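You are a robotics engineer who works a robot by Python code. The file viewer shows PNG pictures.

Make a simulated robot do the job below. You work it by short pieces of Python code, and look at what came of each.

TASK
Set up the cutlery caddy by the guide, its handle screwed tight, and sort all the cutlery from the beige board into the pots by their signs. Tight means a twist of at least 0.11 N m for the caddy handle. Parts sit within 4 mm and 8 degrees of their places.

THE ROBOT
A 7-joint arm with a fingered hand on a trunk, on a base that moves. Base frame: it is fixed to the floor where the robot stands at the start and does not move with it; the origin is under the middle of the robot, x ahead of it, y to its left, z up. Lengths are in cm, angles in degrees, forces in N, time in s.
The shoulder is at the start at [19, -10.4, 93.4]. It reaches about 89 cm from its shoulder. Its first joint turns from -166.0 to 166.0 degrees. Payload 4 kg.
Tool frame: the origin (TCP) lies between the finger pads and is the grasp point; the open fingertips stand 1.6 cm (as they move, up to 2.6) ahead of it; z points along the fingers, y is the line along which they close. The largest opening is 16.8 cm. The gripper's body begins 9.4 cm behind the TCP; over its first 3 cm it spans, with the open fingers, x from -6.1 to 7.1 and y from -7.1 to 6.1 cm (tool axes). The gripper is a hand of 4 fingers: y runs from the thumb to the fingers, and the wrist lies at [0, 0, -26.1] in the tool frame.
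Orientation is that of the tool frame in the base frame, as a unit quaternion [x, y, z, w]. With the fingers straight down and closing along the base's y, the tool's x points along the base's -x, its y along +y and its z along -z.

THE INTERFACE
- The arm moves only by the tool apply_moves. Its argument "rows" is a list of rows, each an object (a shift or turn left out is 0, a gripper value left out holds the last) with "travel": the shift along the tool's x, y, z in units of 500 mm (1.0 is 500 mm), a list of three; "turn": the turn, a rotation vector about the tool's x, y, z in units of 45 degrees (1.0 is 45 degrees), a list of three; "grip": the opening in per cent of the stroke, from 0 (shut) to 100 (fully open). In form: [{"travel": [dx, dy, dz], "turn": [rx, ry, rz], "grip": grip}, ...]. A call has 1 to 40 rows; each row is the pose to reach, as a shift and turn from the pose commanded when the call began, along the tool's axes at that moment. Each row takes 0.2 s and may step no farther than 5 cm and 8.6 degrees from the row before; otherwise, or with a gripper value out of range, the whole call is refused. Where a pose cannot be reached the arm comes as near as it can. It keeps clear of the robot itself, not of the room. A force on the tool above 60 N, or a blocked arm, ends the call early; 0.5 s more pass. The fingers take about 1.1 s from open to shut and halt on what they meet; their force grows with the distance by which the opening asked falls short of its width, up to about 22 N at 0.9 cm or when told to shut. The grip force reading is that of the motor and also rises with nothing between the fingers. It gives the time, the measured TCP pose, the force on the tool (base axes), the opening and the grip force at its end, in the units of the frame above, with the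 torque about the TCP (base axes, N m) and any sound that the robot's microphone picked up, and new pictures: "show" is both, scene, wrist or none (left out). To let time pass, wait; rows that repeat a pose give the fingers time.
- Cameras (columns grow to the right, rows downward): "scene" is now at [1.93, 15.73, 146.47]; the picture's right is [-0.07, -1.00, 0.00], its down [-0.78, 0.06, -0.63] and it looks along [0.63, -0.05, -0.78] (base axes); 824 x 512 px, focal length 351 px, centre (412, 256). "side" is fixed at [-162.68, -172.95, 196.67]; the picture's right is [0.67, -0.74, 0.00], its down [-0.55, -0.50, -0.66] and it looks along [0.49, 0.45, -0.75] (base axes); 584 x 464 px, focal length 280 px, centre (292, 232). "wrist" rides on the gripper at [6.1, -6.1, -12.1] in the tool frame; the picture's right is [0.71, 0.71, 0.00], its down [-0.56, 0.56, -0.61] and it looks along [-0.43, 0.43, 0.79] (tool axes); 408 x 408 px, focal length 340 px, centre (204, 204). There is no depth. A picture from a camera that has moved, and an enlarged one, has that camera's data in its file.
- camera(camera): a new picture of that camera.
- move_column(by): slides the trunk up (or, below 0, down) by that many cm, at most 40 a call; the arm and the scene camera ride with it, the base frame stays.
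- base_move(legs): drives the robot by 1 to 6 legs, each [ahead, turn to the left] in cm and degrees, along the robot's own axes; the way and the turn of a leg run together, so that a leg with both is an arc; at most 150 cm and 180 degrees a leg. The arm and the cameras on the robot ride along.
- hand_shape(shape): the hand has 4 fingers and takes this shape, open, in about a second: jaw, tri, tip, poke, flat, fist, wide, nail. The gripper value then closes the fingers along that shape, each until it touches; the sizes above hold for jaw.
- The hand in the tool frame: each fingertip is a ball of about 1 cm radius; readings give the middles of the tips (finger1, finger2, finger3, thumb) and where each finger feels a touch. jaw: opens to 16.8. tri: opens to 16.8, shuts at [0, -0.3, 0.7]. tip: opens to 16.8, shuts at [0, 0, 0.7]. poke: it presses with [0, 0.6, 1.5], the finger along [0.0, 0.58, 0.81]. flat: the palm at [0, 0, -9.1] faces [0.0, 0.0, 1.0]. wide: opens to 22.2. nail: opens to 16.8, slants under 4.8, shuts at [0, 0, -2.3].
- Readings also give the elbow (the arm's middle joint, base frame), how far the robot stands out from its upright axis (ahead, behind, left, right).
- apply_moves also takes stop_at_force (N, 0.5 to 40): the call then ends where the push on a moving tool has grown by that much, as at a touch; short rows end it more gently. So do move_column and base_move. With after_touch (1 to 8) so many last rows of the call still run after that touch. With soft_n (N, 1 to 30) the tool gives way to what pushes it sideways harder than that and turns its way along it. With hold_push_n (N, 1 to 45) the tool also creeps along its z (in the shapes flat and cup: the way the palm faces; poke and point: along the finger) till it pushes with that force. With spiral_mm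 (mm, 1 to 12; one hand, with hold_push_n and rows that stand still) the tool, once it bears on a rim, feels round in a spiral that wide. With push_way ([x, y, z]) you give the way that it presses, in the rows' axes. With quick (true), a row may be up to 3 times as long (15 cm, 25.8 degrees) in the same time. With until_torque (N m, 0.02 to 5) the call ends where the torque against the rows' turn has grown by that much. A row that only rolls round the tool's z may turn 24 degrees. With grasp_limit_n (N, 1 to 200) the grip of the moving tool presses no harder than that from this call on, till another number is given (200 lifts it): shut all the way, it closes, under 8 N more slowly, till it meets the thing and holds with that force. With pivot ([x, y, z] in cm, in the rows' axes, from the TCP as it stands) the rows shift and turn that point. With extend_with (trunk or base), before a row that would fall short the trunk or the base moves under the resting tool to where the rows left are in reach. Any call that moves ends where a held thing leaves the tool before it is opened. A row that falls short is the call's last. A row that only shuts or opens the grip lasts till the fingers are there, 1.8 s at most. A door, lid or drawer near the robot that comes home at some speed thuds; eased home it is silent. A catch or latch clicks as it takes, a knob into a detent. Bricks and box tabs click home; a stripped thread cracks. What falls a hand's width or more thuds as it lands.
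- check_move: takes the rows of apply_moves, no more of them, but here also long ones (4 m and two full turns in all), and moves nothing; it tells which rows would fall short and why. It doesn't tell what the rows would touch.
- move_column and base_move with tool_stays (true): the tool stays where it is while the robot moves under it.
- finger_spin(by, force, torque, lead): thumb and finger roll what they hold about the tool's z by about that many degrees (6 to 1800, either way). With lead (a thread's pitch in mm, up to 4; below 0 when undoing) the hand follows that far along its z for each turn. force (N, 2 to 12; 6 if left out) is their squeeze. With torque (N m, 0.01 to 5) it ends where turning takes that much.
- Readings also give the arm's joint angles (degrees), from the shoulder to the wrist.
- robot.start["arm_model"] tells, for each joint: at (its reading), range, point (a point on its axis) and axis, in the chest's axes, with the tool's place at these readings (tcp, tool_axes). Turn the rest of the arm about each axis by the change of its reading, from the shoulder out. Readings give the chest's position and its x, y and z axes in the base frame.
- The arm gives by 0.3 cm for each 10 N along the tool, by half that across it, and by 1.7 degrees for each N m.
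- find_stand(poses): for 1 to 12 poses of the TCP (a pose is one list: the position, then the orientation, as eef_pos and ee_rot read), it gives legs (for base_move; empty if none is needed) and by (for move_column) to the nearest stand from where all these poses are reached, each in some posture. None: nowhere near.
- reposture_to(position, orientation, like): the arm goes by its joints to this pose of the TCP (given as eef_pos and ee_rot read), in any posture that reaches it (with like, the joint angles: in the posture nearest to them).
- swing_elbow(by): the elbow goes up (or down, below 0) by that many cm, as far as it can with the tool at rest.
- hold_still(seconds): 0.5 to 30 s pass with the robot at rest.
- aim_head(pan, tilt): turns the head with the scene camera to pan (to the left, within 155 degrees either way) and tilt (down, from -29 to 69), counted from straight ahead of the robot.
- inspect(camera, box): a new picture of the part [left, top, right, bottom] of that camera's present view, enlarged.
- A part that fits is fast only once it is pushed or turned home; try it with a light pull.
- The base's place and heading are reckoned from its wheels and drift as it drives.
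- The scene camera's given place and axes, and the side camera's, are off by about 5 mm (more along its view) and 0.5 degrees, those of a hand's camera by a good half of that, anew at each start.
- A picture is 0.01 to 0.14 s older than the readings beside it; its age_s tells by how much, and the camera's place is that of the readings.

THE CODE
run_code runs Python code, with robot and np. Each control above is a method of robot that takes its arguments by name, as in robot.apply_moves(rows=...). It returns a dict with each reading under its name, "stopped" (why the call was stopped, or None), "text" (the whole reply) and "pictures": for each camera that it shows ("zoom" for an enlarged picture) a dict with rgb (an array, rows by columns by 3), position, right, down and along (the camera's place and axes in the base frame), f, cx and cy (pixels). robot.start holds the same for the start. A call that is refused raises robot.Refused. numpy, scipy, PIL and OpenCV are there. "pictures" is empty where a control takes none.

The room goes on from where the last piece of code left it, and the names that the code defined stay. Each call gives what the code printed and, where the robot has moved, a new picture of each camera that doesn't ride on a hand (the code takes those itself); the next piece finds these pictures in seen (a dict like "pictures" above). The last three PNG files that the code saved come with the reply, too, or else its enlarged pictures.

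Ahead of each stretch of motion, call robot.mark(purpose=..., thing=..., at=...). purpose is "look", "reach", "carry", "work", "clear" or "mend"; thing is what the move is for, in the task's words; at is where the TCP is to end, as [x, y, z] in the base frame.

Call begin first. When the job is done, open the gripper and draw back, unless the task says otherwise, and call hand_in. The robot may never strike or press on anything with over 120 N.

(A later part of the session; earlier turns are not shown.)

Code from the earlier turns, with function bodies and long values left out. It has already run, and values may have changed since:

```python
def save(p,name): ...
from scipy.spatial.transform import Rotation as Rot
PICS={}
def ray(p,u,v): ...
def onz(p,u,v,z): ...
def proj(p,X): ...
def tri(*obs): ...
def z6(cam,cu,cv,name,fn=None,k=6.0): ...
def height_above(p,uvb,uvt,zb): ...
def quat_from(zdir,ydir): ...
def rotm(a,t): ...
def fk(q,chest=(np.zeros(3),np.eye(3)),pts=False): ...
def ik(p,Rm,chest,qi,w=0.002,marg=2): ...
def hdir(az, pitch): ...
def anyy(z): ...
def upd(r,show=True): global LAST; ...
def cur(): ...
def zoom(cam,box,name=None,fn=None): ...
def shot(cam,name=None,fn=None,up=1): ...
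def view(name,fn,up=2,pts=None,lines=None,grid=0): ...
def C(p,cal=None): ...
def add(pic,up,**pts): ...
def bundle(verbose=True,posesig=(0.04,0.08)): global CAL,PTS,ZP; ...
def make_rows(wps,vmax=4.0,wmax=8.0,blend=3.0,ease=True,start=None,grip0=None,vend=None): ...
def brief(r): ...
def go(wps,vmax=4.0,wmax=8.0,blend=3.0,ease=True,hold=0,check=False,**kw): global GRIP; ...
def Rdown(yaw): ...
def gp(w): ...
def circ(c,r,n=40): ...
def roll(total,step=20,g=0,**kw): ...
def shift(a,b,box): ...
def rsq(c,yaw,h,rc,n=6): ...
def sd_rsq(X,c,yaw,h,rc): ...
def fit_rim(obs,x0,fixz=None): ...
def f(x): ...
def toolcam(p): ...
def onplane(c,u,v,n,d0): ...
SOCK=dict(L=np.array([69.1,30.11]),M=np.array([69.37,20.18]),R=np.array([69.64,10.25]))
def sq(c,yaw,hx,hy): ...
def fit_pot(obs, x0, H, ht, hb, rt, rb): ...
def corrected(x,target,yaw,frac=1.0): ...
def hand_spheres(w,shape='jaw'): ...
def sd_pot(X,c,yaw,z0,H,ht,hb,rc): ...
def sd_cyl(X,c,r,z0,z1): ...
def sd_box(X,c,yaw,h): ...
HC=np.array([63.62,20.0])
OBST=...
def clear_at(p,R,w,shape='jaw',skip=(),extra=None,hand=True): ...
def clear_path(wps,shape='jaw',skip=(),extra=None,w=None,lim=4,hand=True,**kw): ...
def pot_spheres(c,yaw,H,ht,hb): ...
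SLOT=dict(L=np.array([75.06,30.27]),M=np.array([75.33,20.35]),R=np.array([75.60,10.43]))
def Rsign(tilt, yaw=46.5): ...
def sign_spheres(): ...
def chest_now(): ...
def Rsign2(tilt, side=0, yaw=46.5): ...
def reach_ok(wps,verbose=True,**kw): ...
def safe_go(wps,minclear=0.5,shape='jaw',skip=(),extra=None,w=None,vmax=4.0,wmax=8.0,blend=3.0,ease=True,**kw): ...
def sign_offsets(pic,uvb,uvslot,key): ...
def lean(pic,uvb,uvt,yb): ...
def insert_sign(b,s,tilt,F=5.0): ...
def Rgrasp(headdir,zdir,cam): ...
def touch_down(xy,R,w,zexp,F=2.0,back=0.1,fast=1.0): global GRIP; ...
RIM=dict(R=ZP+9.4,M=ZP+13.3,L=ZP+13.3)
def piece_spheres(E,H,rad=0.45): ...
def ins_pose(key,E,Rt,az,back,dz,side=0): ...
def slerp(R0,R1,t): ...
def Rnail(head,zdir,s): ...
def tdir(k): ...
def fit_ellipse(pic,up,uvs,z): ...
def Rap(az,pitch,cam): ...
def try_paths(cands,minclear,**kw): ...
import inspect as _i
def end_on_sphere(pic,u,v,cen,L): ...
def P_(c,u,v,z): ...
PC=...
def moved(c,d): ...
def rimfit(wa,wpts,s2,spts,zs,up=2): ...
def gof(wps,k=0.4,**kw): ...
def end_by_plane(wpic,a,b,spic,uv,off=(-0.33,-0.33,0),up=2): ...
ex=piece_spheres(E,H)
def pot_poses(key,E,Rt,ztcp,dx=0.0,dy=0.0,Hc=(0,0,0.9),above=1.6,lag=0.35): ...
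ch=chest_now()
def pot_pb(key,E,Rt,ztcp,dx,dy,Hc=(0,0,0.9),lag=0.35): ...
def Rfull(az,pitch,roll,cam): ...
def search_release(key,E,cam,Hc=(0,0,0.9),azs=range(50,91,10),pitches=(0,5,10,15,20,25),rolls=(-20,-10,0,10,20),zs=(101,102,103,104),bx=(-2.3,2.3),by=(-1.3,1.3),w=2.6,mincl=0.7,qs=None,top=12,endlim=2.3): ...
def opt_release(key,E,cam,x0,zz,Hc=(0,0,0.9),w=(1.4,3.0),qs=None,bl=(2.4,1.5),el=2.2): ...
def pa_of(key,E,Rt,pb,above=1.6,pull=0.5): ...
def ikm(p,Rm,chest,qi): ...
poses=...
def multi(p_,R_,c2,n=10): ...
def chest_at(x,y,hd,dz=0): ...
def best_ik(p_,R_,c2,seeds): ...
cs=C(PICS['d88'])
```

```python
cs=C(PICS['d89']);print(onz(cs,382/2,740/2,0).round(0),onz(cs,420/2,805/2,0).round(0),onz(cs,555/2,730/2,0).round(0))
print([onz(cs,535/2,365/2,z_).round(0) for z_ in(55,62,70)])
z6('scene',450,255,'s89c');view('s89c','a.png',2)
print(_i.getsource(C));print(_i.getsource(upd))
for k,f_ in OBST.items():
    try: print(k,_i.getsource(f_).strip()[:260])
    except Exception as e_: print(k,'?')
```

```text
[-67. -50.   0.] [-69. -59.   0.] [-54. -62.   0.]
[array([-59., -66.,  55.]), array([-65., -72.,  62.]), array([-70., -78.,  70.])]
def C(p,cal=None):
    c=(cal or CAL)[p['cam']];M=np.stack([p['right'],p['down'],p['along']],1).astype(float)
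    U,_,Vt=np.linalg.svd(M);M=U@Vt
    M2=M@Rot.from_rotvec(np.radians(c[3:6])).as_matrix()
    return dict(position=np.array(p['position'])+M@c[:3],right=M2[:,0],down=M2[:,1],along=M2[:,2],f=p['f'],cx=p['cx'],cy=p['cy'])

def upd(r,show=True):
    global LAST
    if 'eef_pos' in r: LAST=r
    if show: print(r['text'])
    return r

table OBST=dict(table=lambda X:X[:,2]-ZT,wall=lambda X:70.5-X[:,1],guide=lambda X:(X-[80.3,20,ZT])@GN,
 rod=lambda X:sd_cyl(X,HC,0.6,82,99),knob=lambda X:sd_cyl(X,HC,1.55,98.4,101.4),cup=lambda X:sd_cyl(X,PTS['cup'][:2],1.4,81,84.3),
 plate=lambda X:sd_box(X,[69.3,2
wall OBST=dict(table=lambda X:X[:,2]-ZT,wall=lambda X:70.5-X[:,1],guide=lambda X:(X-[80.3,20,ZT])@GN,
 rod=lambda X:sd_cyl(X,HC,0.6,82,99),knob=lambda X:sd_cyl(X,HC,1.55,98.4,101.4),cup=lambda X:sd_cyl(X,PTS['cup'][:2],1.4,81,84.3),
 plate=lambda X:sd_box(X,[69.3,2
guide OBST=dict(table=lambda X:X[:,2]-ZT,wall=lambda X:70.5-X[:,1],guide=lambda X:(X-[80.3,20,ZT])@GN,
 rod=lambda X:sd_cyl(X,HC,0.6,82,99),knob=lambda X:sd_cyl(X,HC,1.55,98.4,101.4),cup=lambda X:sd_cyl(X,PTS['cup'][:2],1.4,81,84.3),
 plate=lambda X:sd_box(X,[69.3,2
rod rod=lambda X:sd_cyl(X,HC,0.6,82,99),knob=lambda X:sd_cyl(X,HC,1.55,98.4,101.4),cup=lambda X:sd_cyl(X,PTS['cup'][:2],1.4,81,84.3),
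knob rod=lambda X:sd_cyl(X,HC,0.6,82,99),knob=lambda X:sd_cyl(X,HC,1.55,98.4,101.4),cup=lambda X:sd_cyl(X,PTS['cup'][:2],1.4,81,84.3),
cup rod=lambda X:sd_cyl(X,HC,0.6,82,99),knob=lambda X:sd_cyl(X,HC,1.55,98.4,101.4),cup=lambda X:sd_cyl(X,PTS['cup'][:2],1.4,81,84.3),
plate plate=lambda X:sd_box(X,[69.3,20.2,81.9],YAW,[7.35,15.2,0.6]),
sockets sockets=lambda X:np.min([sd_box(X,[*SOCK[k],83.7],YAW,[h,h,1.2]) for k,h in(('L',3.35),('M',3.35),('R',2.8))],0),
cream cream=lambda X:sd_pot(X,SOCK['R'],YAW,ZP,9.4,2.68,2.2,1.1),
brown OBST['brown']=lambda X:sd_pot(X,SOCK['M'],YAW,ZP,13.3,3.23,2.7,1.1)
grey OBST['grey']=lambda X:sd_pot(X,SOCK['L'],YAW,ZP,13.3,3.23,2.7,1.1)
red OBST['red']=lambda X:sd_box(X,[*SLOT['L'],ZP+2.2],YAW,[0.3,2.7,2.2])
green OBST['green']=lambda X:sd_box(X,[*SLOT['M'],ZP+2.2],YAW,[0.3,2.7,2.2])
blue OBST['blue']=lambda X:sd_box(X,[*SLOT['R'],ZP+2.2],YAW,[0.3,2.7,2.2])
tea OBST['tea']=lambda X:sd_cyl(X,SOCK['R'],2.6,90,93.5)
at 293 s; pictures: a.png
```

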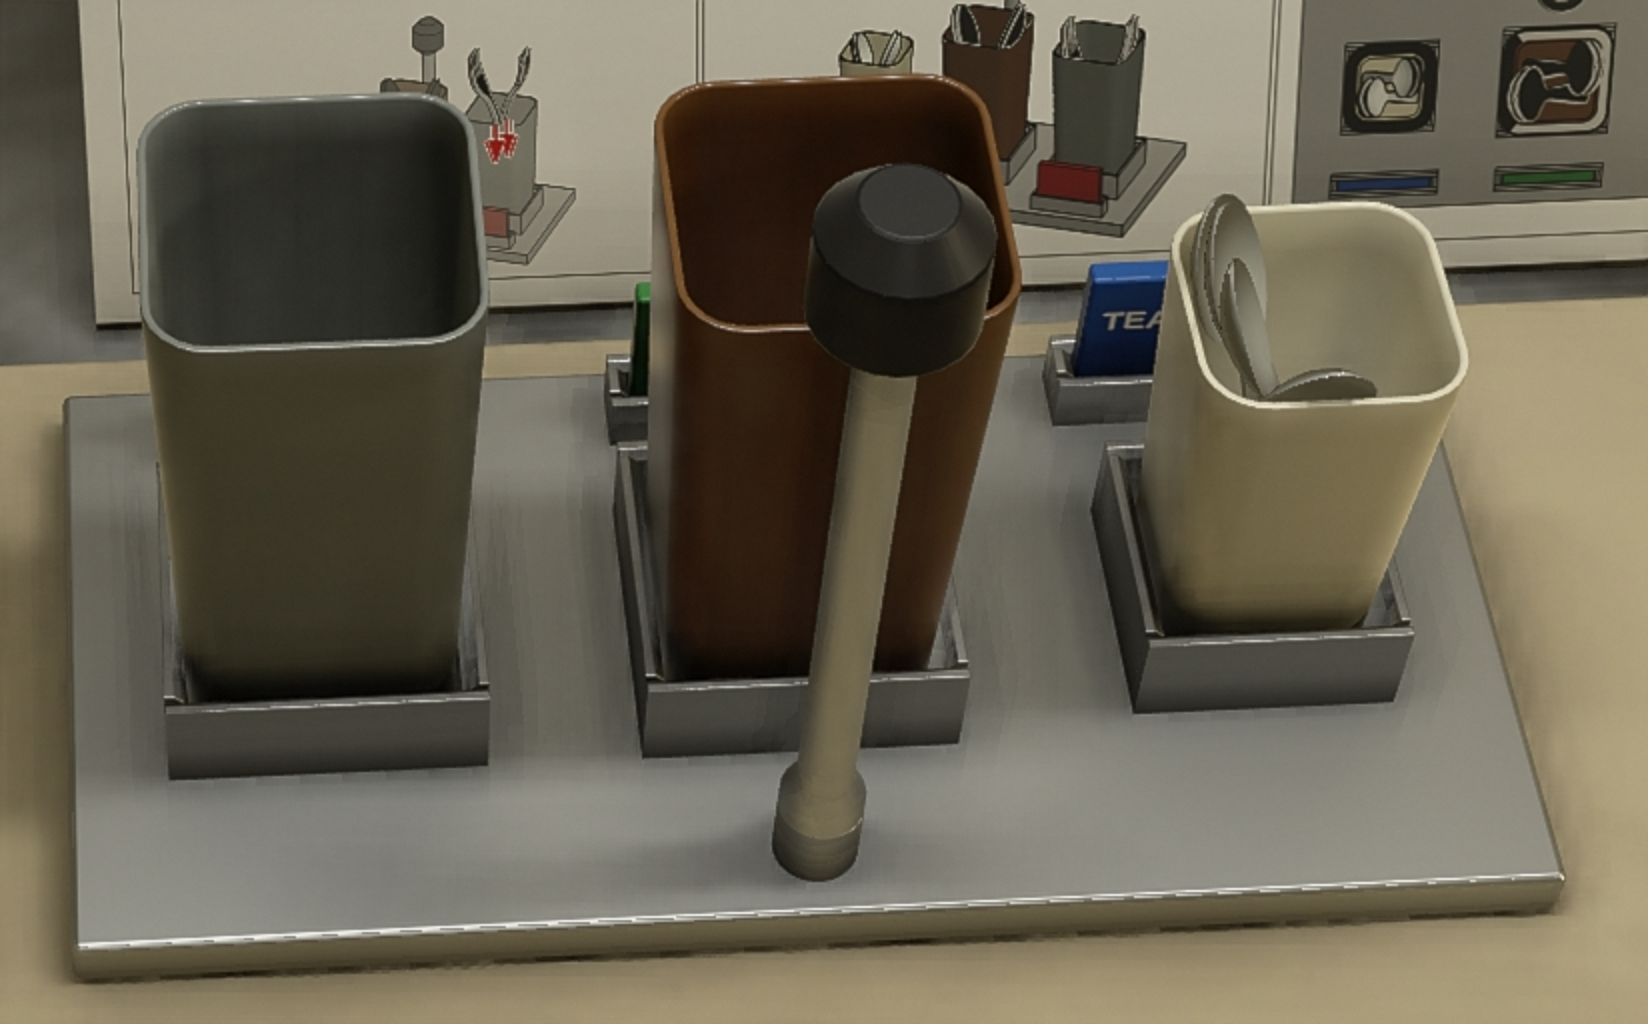

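```python
robot.mark(purpose='carry',thing='spoon',at=[55,-7,90.5])
r=safe_go([([55,-7,90.5],Rap(160,90,0),0)],extra=ex,w=1.4,wmax=7)
r=robot.base_move(legs=[[-13,0],[0,-92.5],[18.5,0],[17.3,90]],tool_stays=True);upd(r)
shot('wrist','w90','a.png',2)
```

```text
6 rows; clearances: {'table': (3.3, 0)}
t 295.2 pos [55.16 -6.97 90.32] z [-0. -0. -1.] y [ 0.9   0.43 -0.01] | F [1.0, -0.1, 0.7] T [-0.02, 0.0, 0.0] w 1.79 gf 10.0 | q [70.0, -54.6, 7.8, 126.9, 0.3, 45.5, -38.4] | stop: None
    touch: [[0.13, -0.45, 0.68], [-0.48, 1.72, 1.47], [-0.72, 0.34, 0.46], [0.4, -1.16, 0.49]]
    joints allow a turn about the tool's z of: [230.0, -130.0]
time_s: 328.5
eef_pos: [55.57, -6.01, 90.46]
ee_rot: [0.533, 0.846, -0.002, -0.002]
force: [-0.4, 1.2, -0.2]
ft_torque: [0.0, -0.02, 0.06]
width: 1.79
grip_force: 9.4
shape: jaw
fingertips: [[0.62, 0.01, 0.54], [0.07, 1.36, 0.3], [-1.38, 0.0, 0.44], [-0.02, -1.6, 0.5]]
touch: [[0.22, -0.07, 0.28], -, [-0.71, 0.26, 0.48], [0.28, -0.96, 0.54]]
joint angles: [42.7, -79.3, 9.5, 124.1, -0.1, 46.7, 12.4]
elbow: [37.37, -20.12, 133.72]
trunk travel left (down, up): [-56.8, 2.2]
robot x, y, heading: [12.56, -14.24, 1.2]
stands out: [49.7, 26.0, 26.7, 26.7]
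chest position: [12.63, -14.36, 108.34]
chest axes: [[0.9997, 0.023, 0.0], [-0.023, 0.9997, 0.0], [0.0, 0.0, 1.0]]
head pan, tilt: [-4.2, 51.0]
at 328 s; pictures: scene, side, a.png
```

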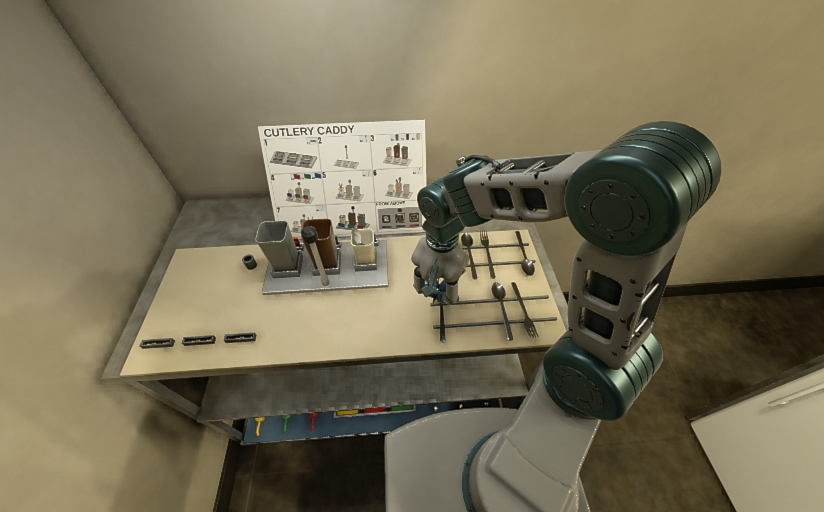

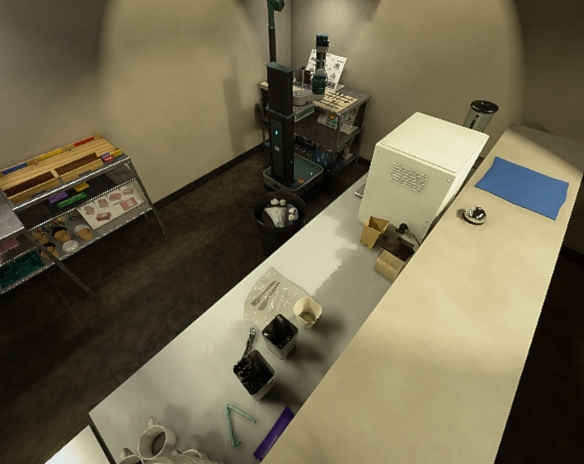

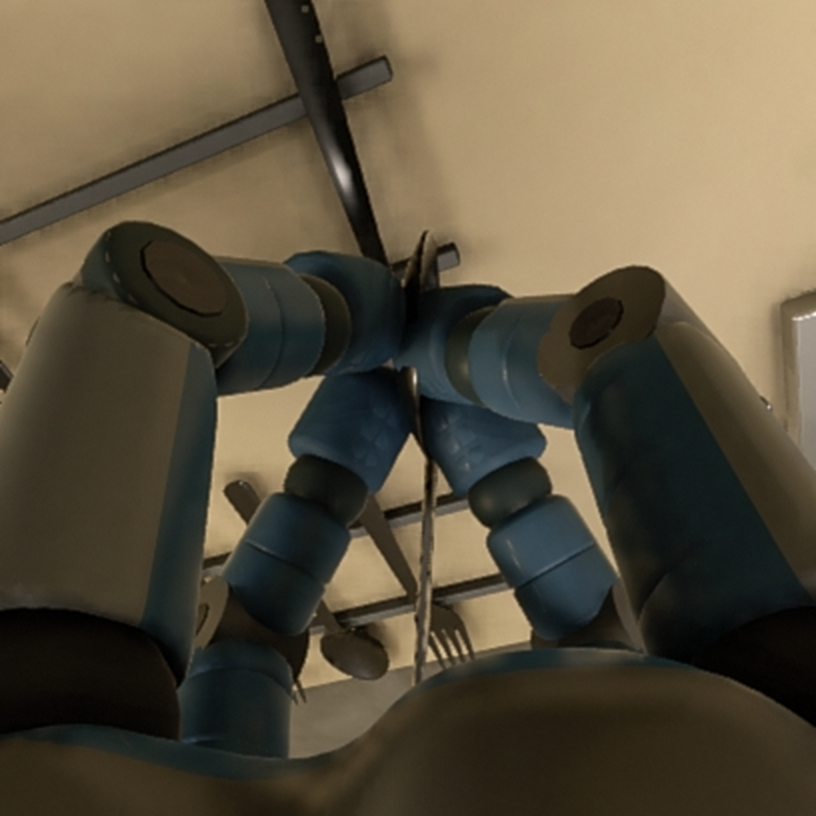

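```python
z6('scene',325,258,'s90c');view('s90c','a.png',2)
z6('scene',445,290,'s90h');view('s90h','b.png',2)
zoom('wrist',[150,10,280,140],'w90z');view('w90z','c.png',2)
```

```text
at 328 s; pictures: a.png, b.png, c.png
```

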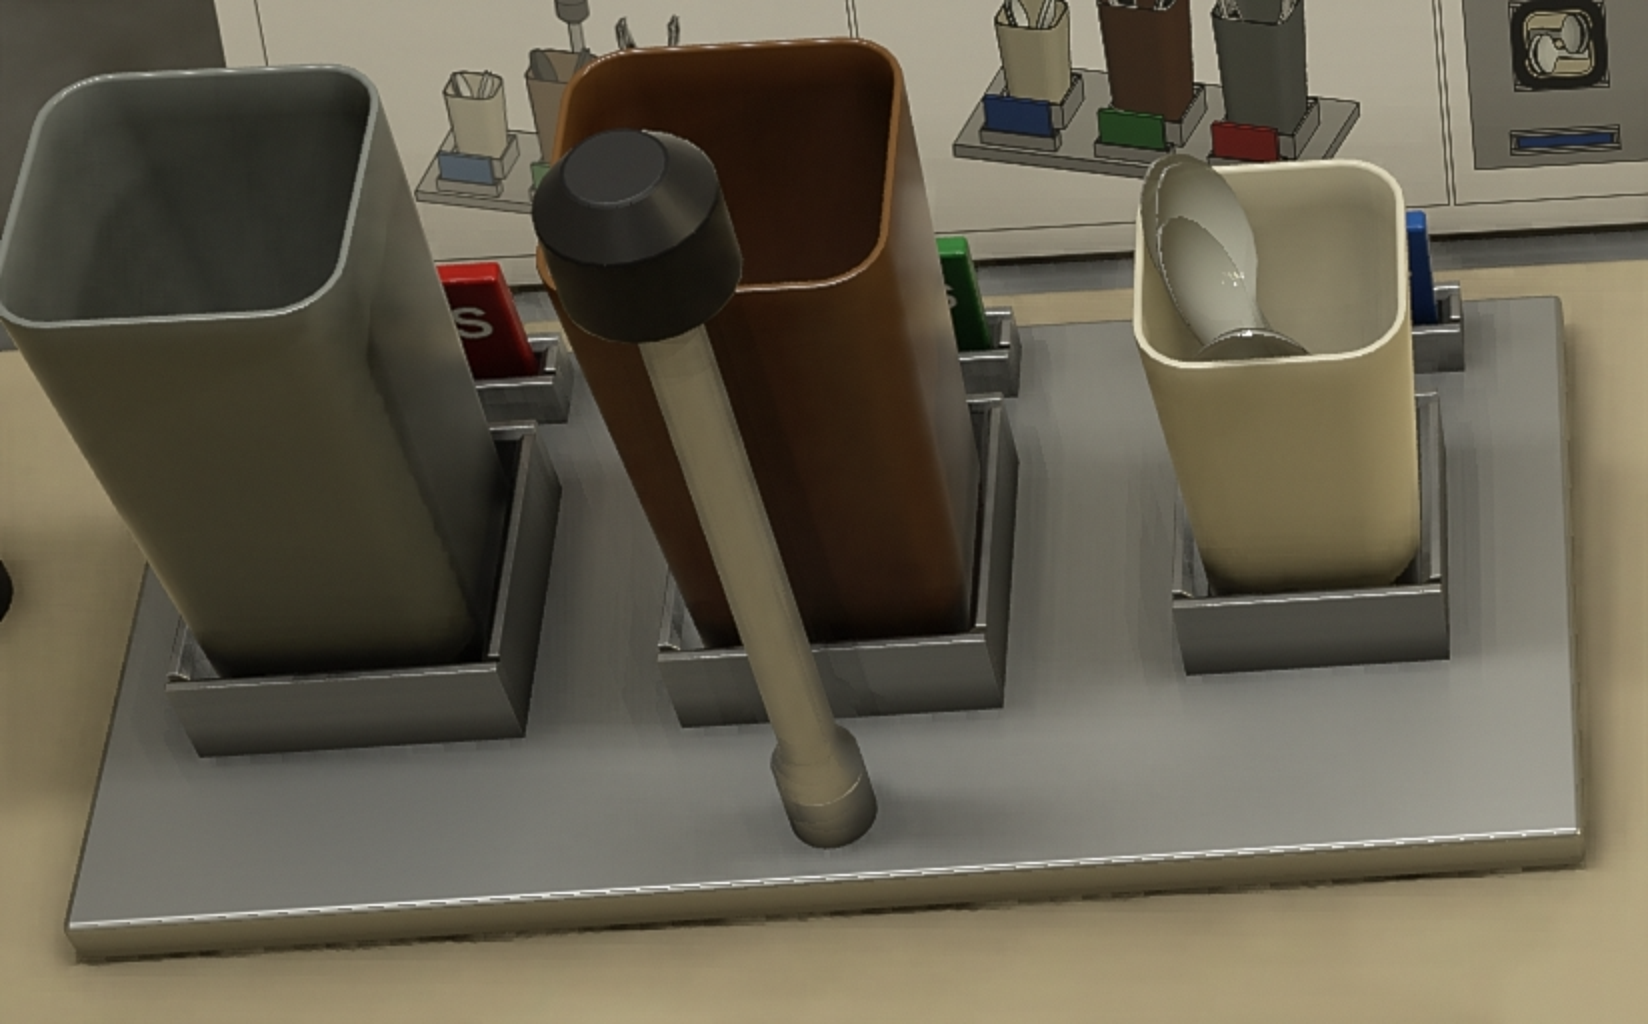

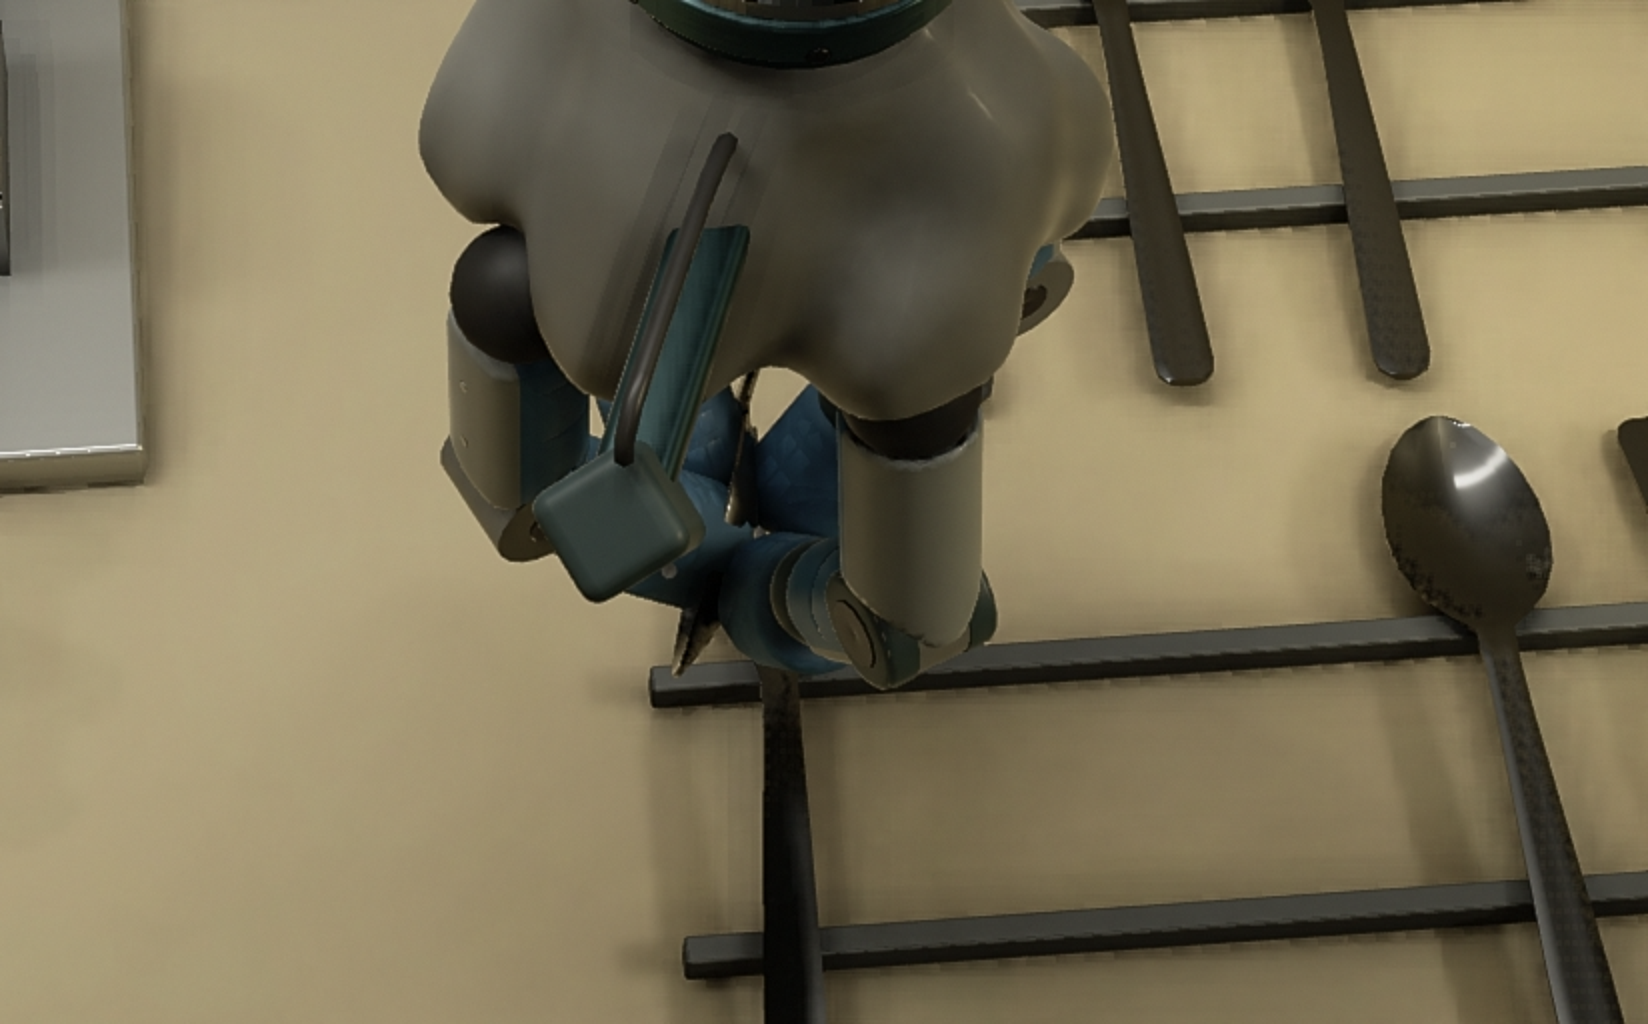

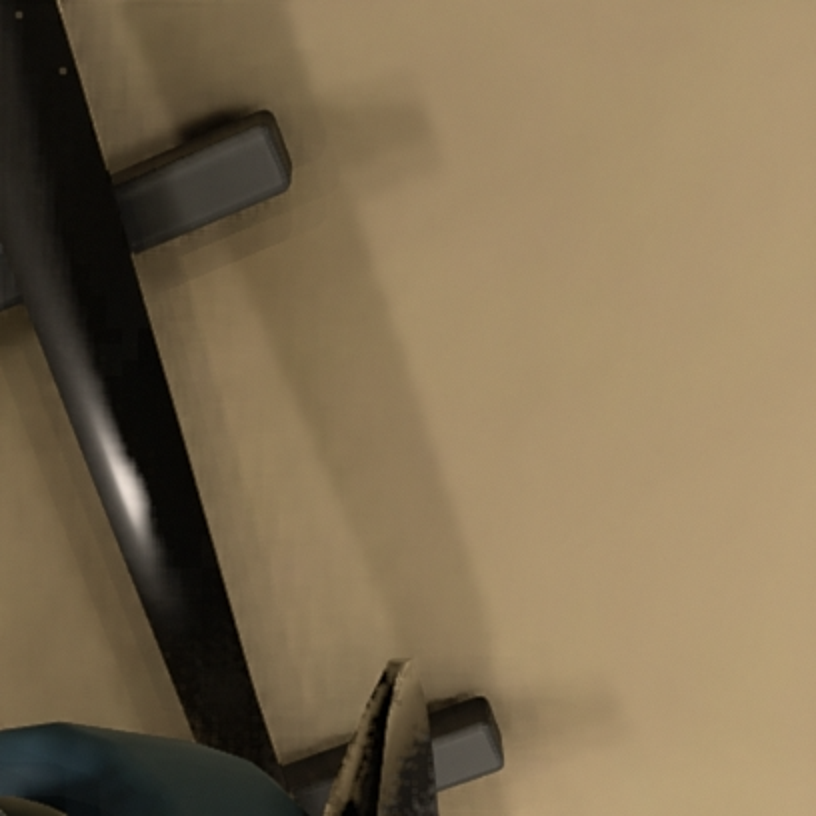

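```python
co,cn,chh,wz=C(PICS['s89c']),C(PICS['s90c']),C(PICS['s90h']),C(PICS['w90z'])
prs=[((78,946),(68,927),82.49),((1562,876),(1579,831),82.49),((170,779),(199,757),82.49),((1393,700),(1449,658),82.49),((910,201),(617,168),101.4)]
A_=[];B_=[]
for a,b,z_ in prs:
    o_,n_=P_(co,*a,z_),P_(cn,*b,z_);print(o_,n_,(n_-o_).round(2));A_.append(o_[:2]);B_.append(n_[:2])
print('rail ends, scene new',P_(chh,686,947,81.95),P_(chh,651,677,81.95),' old',[50.91,-5.53],[56.85,-5.42])
print('rail ends, wrist new',P_(wz,283,152,81.95),P_(wz,499,743,81.95),' old',[50.6,-5.89],[56.52,-5.67])
print('knob model',HC, 'rim centres new scene', P_(cn,722,165,95.8),P_(cn,187,195,95.8),SOCK)
print('rim centres old scene', P_(co,838,202,95.8),P_(co,313,222,95.8))
```

```text
[61.56 35.17 82.49] [61.89 35.32 82.49] [0.33 0.15 0.  ]
[62.42  4.81 82.49] [62.76  4.94 82.49] [0.34 0.13 0.  ]
[65.65 33.32 82.49] [65.98 33.52 82.49] [0.34 0.2  0.  ]
[66.97  7.46 82.49] [67.29  7.66 82.49] [0.32 0.2  0.  ]
[ 64.    19.94 101.4 ] [ 64.33  20.35 101.4 ] [0.32 0.41 0.  ]
rail ends, scene new [51.23 -5.29 81.95] [57.15 -5.11 81.95]  old [50.91, -5.53] [56.85, -5.42]
rail ends, wrist new [51.02 -5.13 81.95] [56.94 -4.96 81.95]  old [50.6, -5.89] [56.52, -5.67]
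knob model [63.62 20.  ] rim centres new scene [69.66 20.39 95.8 ] [69.37 30.35 95.8 ] {'L': array([69.1 , 30.11]), 'M': array([69.37, 20.18]), 'R': array([69.64, 10.25])}
rim centres old scene [69.24 20.17 95.8 ] [69.   30.14 95.8 ]
at 328 s; pictures: none, as the robot has not moved
```

```python
top=P_(cn,617,168,101.8);print(top)
for z_ in(101.8,101.2,100.8,100.4,99,98.6,98.2): print(z_,proj(cn,[top[0],top[1],z_])*2)
print('r',np.linalg.norm(P_(cn,533,210,100.8)-P_(cn,722,200,100.8))/2,np.linalg.norm(P_(cn,566,172,101.8)-P_(cn,668,165,101.8))/2)
DR=np.array([0.38,0.6])
for k in SOCK: SOCK[k]=np.array(SOCK[k])+DR;SLOT[k]=np.array(SLOT[k])+DR
HC=np.array(HC)+DR
for k in PC: PC[k]=(PC[k][0]+[0.1,0.4,0],PC[k][1]+[0.1,0.4,0])
def sd_knob(X):
    r_=np.linalg.norm(X[:,:2]-HC,axis=1);z_=X[:,2]
    return np.maximum(sd_cyl(X,HC,1.55,98.5,101.8),((r_-1.55)*0.9+(z_-100.85)*0.7)/1.14)
OBST['knob']=sd_knob
p,R=cur()
for nm,uv in[('tip',(427,232)),('neck',(431,458)),('low',(418,684))]:
    o,d=ray(C(PICS['w90']),uv[0]/2,uv[1]/2);print(nm,R.inv().apply(o-p).round(2),R.inv().apply(d).round(3))
```

```text
[ 63.94  20.21 101.8 ]
101.8 [617. 168.]
101.2 [625.12 192.1 ]
100.8 [630.48 208.  ]
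100.4 [635.79 223.76]
99 [654.03 277.86]
98.6 [659.14 293.03]
98.2 [664.21 308.06]
r 1.6034184905602076 0.8533502081994108
tip [  6.02  -6.17 -11.77] [-0.26  0.3   0.92]
neck [  6.02  -6.17 -11.77] [-0.45  0.5   0.74]
low [  6.02  -6.17 -11.77] [-0.6   0.62  0.5 ]
at 328 s; pictures: none, as the robot has not moved
```

```python
def sd_knob(X):
    r_=np.linalg.norm(X[:,:2]-HC,axis=1);z_=X[:,2]
    return np.maximum(sd_cyl(X,HC,1.58,99.2,101.8),((r_-1.58)*0.95+(z_-100.85)*0.73)/1.2)
OBST['knob']=sd_knob
E=np.array([-8.7,9.0,-1.5]);H=np.array([1.9,-1.9,0.9]);ex=piece_spheres(E,H)
for az,pitch in[(90,5),(90,0),(86,3)]:
    Rt=Rap(az,pitch,0);pa,pb=pot_poses('M',E,Rt,101.2,1.2,-0.3,above=2.0)
    print({k:round(v,1) for k,v in clear_at(pb,Rt,1.4).items() if v<2.5},{k:round(v,1) for k,v in clear_at(pb,Rt,3).items() if v<2.5})
    c=[([59,-4,95],Rap(135,76,0),0,3),([65,4,104],Rap(104,42,0),0),(pa+[-0.5,-4,1],Rap(az+1,pitch+8,0),0),(pa,Rt,0,1.8)]
    print(reach_ok(c,wmax=7,blend=5),clear_path(c,extra=ex,w=1.4,wmax=7,blend=5),reach_ok(c+[(pb,Rt,0)],wmax=7,blend=5))
```

```text
tilt 15.9 end at release [ 1.3 -1.6 88.9] pa [ 70.7  23.1 110.1] pb [ 70.8  21.8 101.2]
{'rod': 2.3, 'knob': 1.5, 'brown': 0.7, 'tea': 2.0} {'rod': 2.0, 'knob': 1.3, 'brown': 0.5, 'tea': 2.0}
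19 rows; clearances: {'brown': (2.0, 18)}
True 2.0 True
tilt 10.9 end at release [ 1.3 -1.2 88.7] pa [ 70.7  22.  110.3] pb [ 70.8  21.1 101.2]
{'knob': 1.7, 'brown': 0.4, 'tea': 1.0} {'rod': 2.2, 'knob': 1.5, 'brown': 0.3, 'tea': 1.0}
20 rows; clearances: {'brown': (2.0, 19)}
True 2.0 True
tilt 13.9 end at release [ 1.2 -1.4 88.8] pa [ 70.9  22.6 110.2] pb [ 70.9  21.5 101.2]
{'rod': 2.2, 'knob': 1.4, 'brown': 0.6, 'tea': 1.6} {'rod': 1.9, 'knob': 1.3, 'brown': 0.4, 'tea': 1.6}
20 rows; clearances: {'knob': (3.9, 19), 'brown': (2.0, 19)}
True 2.0 True
at 328 s; pictures: scene, side
```

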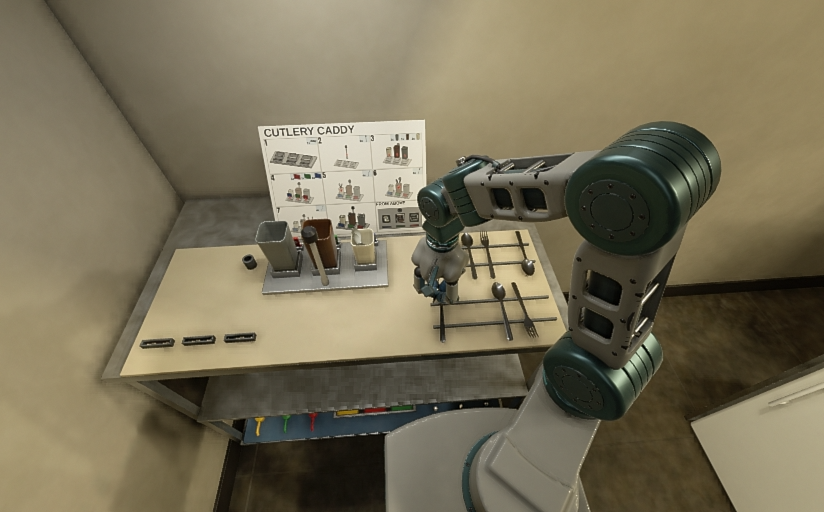

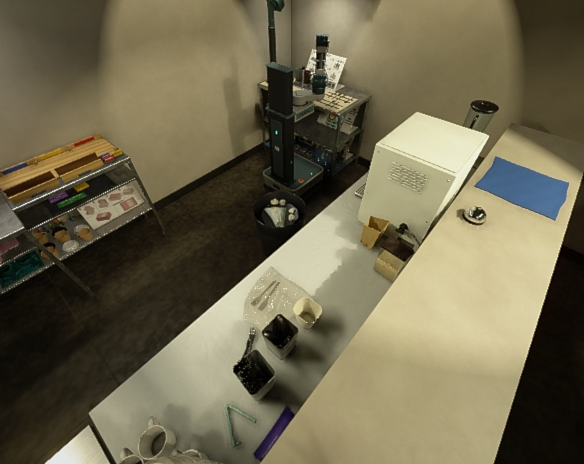

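```python
Rt=Rap(90,6,0);pa,pb=pot_poses('M',E,Rt,101.2,0.9,-0.3,above=2.0)
c=[([59,-4,95],Rap(135,76,0),0,3),([65,4,104],Rap(104,42,0),0),(pa+[-0.5,-4,1],Rap(91,14,0),0),(pa,Rt,0,1.8)]
robot.mark(purpose='carry',thing='spoon',at=pb.tolist())
r=safe_go(c,extra=ex,w=1.4,wmax=7,blend=5)
shot('wrist','w91','a.png',2)
z6('scene',325,205,'s91',k=5);view('s91','b.png',2,pts=[cur()[0]+cur()[1].apply(E),[*SOCK['M'],RIM['M']]])
```

```text
tilt 16.9 end at release [ 1.  -1.7 88.9] pa [ 70.4  23.3 110.1] pb [ 70.5  21.9 101.2]
19 rows; clearances: {'knob': (3.9, 18), 'brown': (2.0, 18)}
t 332.9 pos [ 70.47  23.36 110.06] z [ 0.    0.99 -0.1 ] y [ 0.71 -0.07 -0.7 ] | F [0.3, 0.0, 0.2] T [-0.01, -0.04, 0.03] w 1.73 gf 10.0 | q [16.0, -27.7, 39.7, 95.2, -76.4, -4.9, 91.3] | stop: None
    touch: [[0.2, 0.01, 0.28], -, [-0.67, 0.36, 0.46], [0.41, -1.02, 0.63]]
    joints allow a turn about the tool's z of: [80.0, -310.0]
at 333 s; pictures: scene, side, a.png, b.png
```

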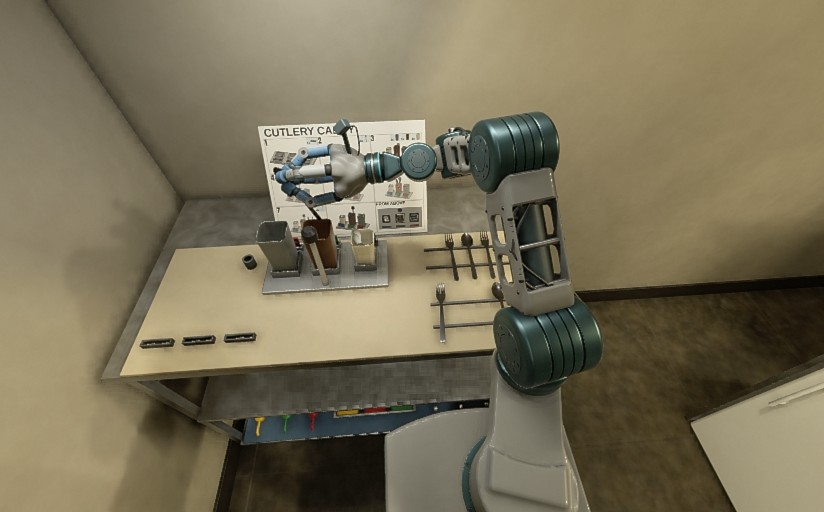

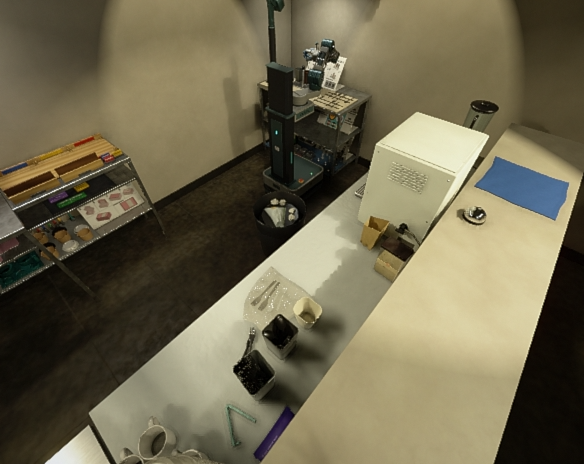

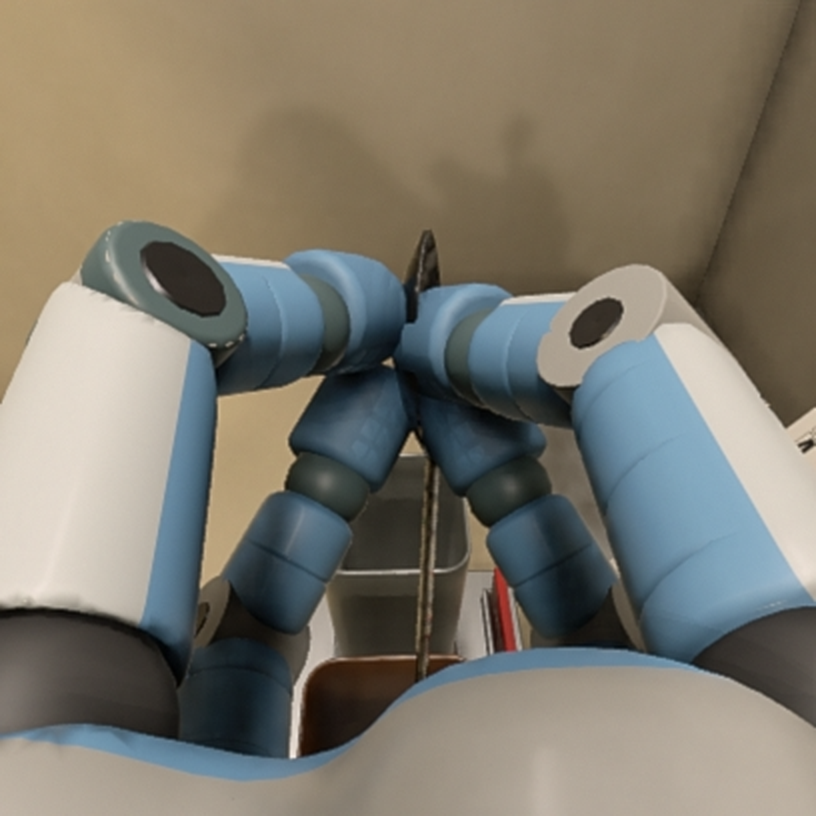

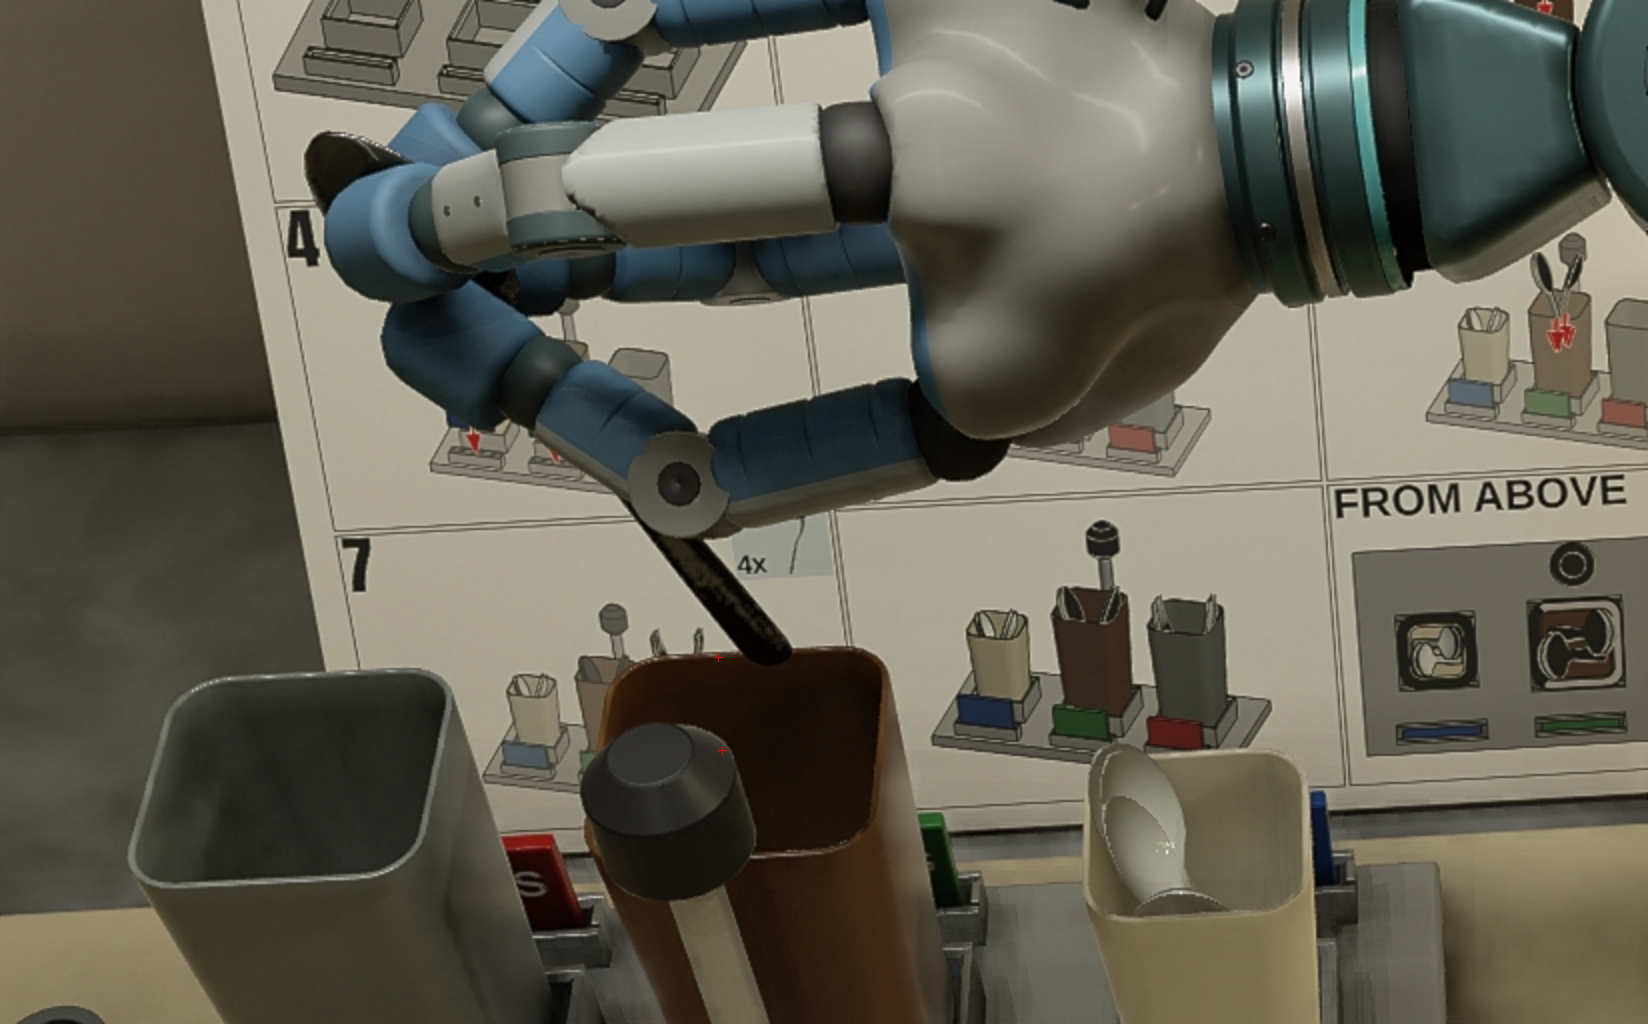

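```python
p,R=cur()
Ew=end_by_plane('w91',(431,470),(421,680),'s91',(775,660),off=(0,0.35,0));E=R.inv().apply(Ew-p);print(Ew,E,np.linalg.norm(E-[0,0,0.6]))
def rimsq(key):
    h=3.2;return [[SOCK[key][0]+a*h-b*h*0.026,SOCK[key][1]+b*h+a*h*0.026,RIM[key]] for a,b in[(-1,-1),(-1,1),(1,1),(1,-1),(-1,-1)]]
view('w91','a.png',2,lines=[rimsq('M'),rimsq('L')])
ex=piece_spheres(E,H)
for az,pitch in[(90,2),(90,4)]:
    Rt=Rap(az,pitch,0);pa2,pb=pot_poses('M',E,Rt,101.3,0.8,-0.3,above=0)
    print({k:round(v,1) for k,v in clear_at(pb,Rt,1.4).items() if v<2.5},{k:round(v,1) for k,v in clear_at(pb,Rt,3).items() if v<2.5})
```

```text
[70.55 19.63 97.81] [-8.86  8.92 -2.44] 12.931152870478096
tilt 16.9 end at release [ 0.8 -1.7 88.8] pa [ 70.5  23.4 108.3] pb [ 70.5  22.  101.3]
{'rod': 1.9, 'knob': 1.1, 'brown': 0.6, 'tea': 1.5} {'rod': 1.6, 'knob': 1.0, 'brown': 0.4, 'tea': 1.5}
tilt 18.9 end at release [ 0.8 -1.8 88.9] pa [ 70.5  23.8 108.2] pb [ 70.5  22.3 101.3]
{'rod': 1.8, 'knob': 1.0, 'brown': 0.7, 'tea': 1.9} {'rod': 1.6, 'knob': 0.9, 'brown': 0.5, 'tea': 1.9}
at 333 s; pictures: a.png
```

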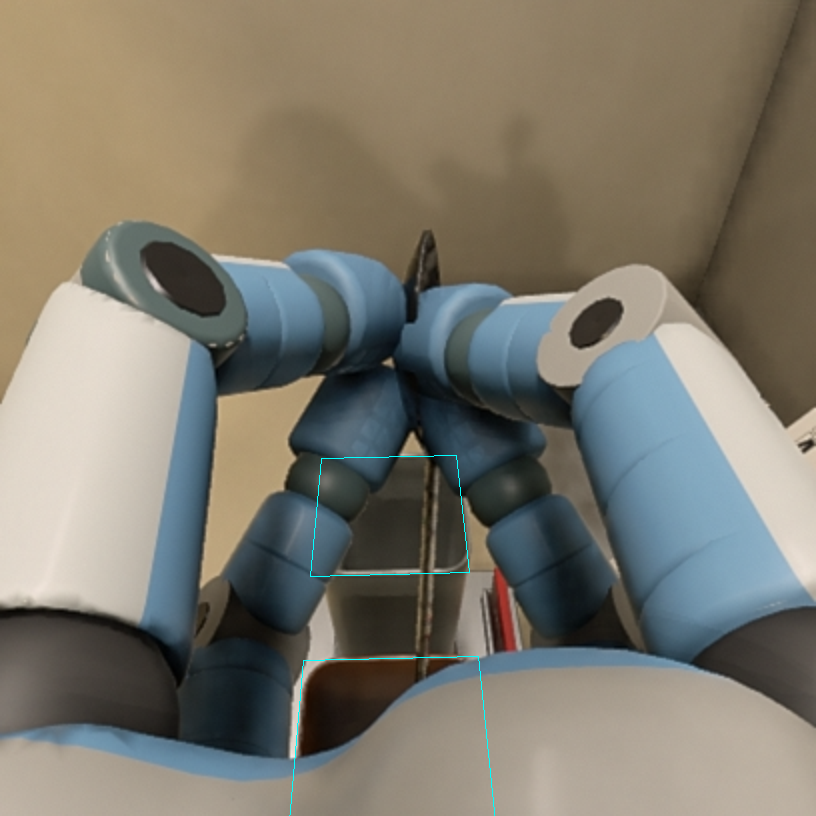

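```python
Rt=Rap(90,0,0);pa2,pb=pot_poses('M',E,Rt,101.5,0.8,-0.55,above=-0.5)
print({k:round(v,1) for k,v in clear_at(pb,Rt,1.4).items() if v<2.5},{k:round(v,1) for k,v in clear_at(pb,Rt,2.6).items() if v<2.5})
robot.mark(purpose='carry',thing='spoon',at=pb.tolist())
wps=[(pa2,Rt,0,1.2),(pb,Rt,0,1.2)]
if reach_ok(wps): r=go(wps,blend=1,wmax=3,stop_at_force=2.5)
shot('wrist','w92','a.png',2)
z6('scene',335,225,'s92',k=5);view('s92','b.png',2)
```

```text
tilt 14.9 end at release [ 0.8 -1.7 88.9] pa [ 70.5  22.7 107.9] pb [ 70.5  21.5 101.5]
{'rod': 2.1, 'knob': 1.2, 'brown': 0.7, 'tea': 1.3} {'rod': 1.9, 'knob': 1.1, 'brown': 0.5, 'tea': 1.3}
t 336.9 pos [ 70.43  21.36 101.47] z [-0.01  1.   -0.01] y [ 0.71  0.   -0.71] | F [0.8, 0.2, -0.5] T [0.03, 0.01, 0.02] w 1.77 gf 10.2 | q [23.4, -34.5, 59.8, 88.9, -83.3, -10.2, 76.8] | stop: None
    touch: [[0.2, 0.05, 0.24], -, [-0.7, 0.28, 0.47], [0.42, -0.98, 0.69]]
    joints allow a turn about the tool's z of: [90.0, -290.0]
at 337 s; pictures: scene, side, a.png, b.png
```

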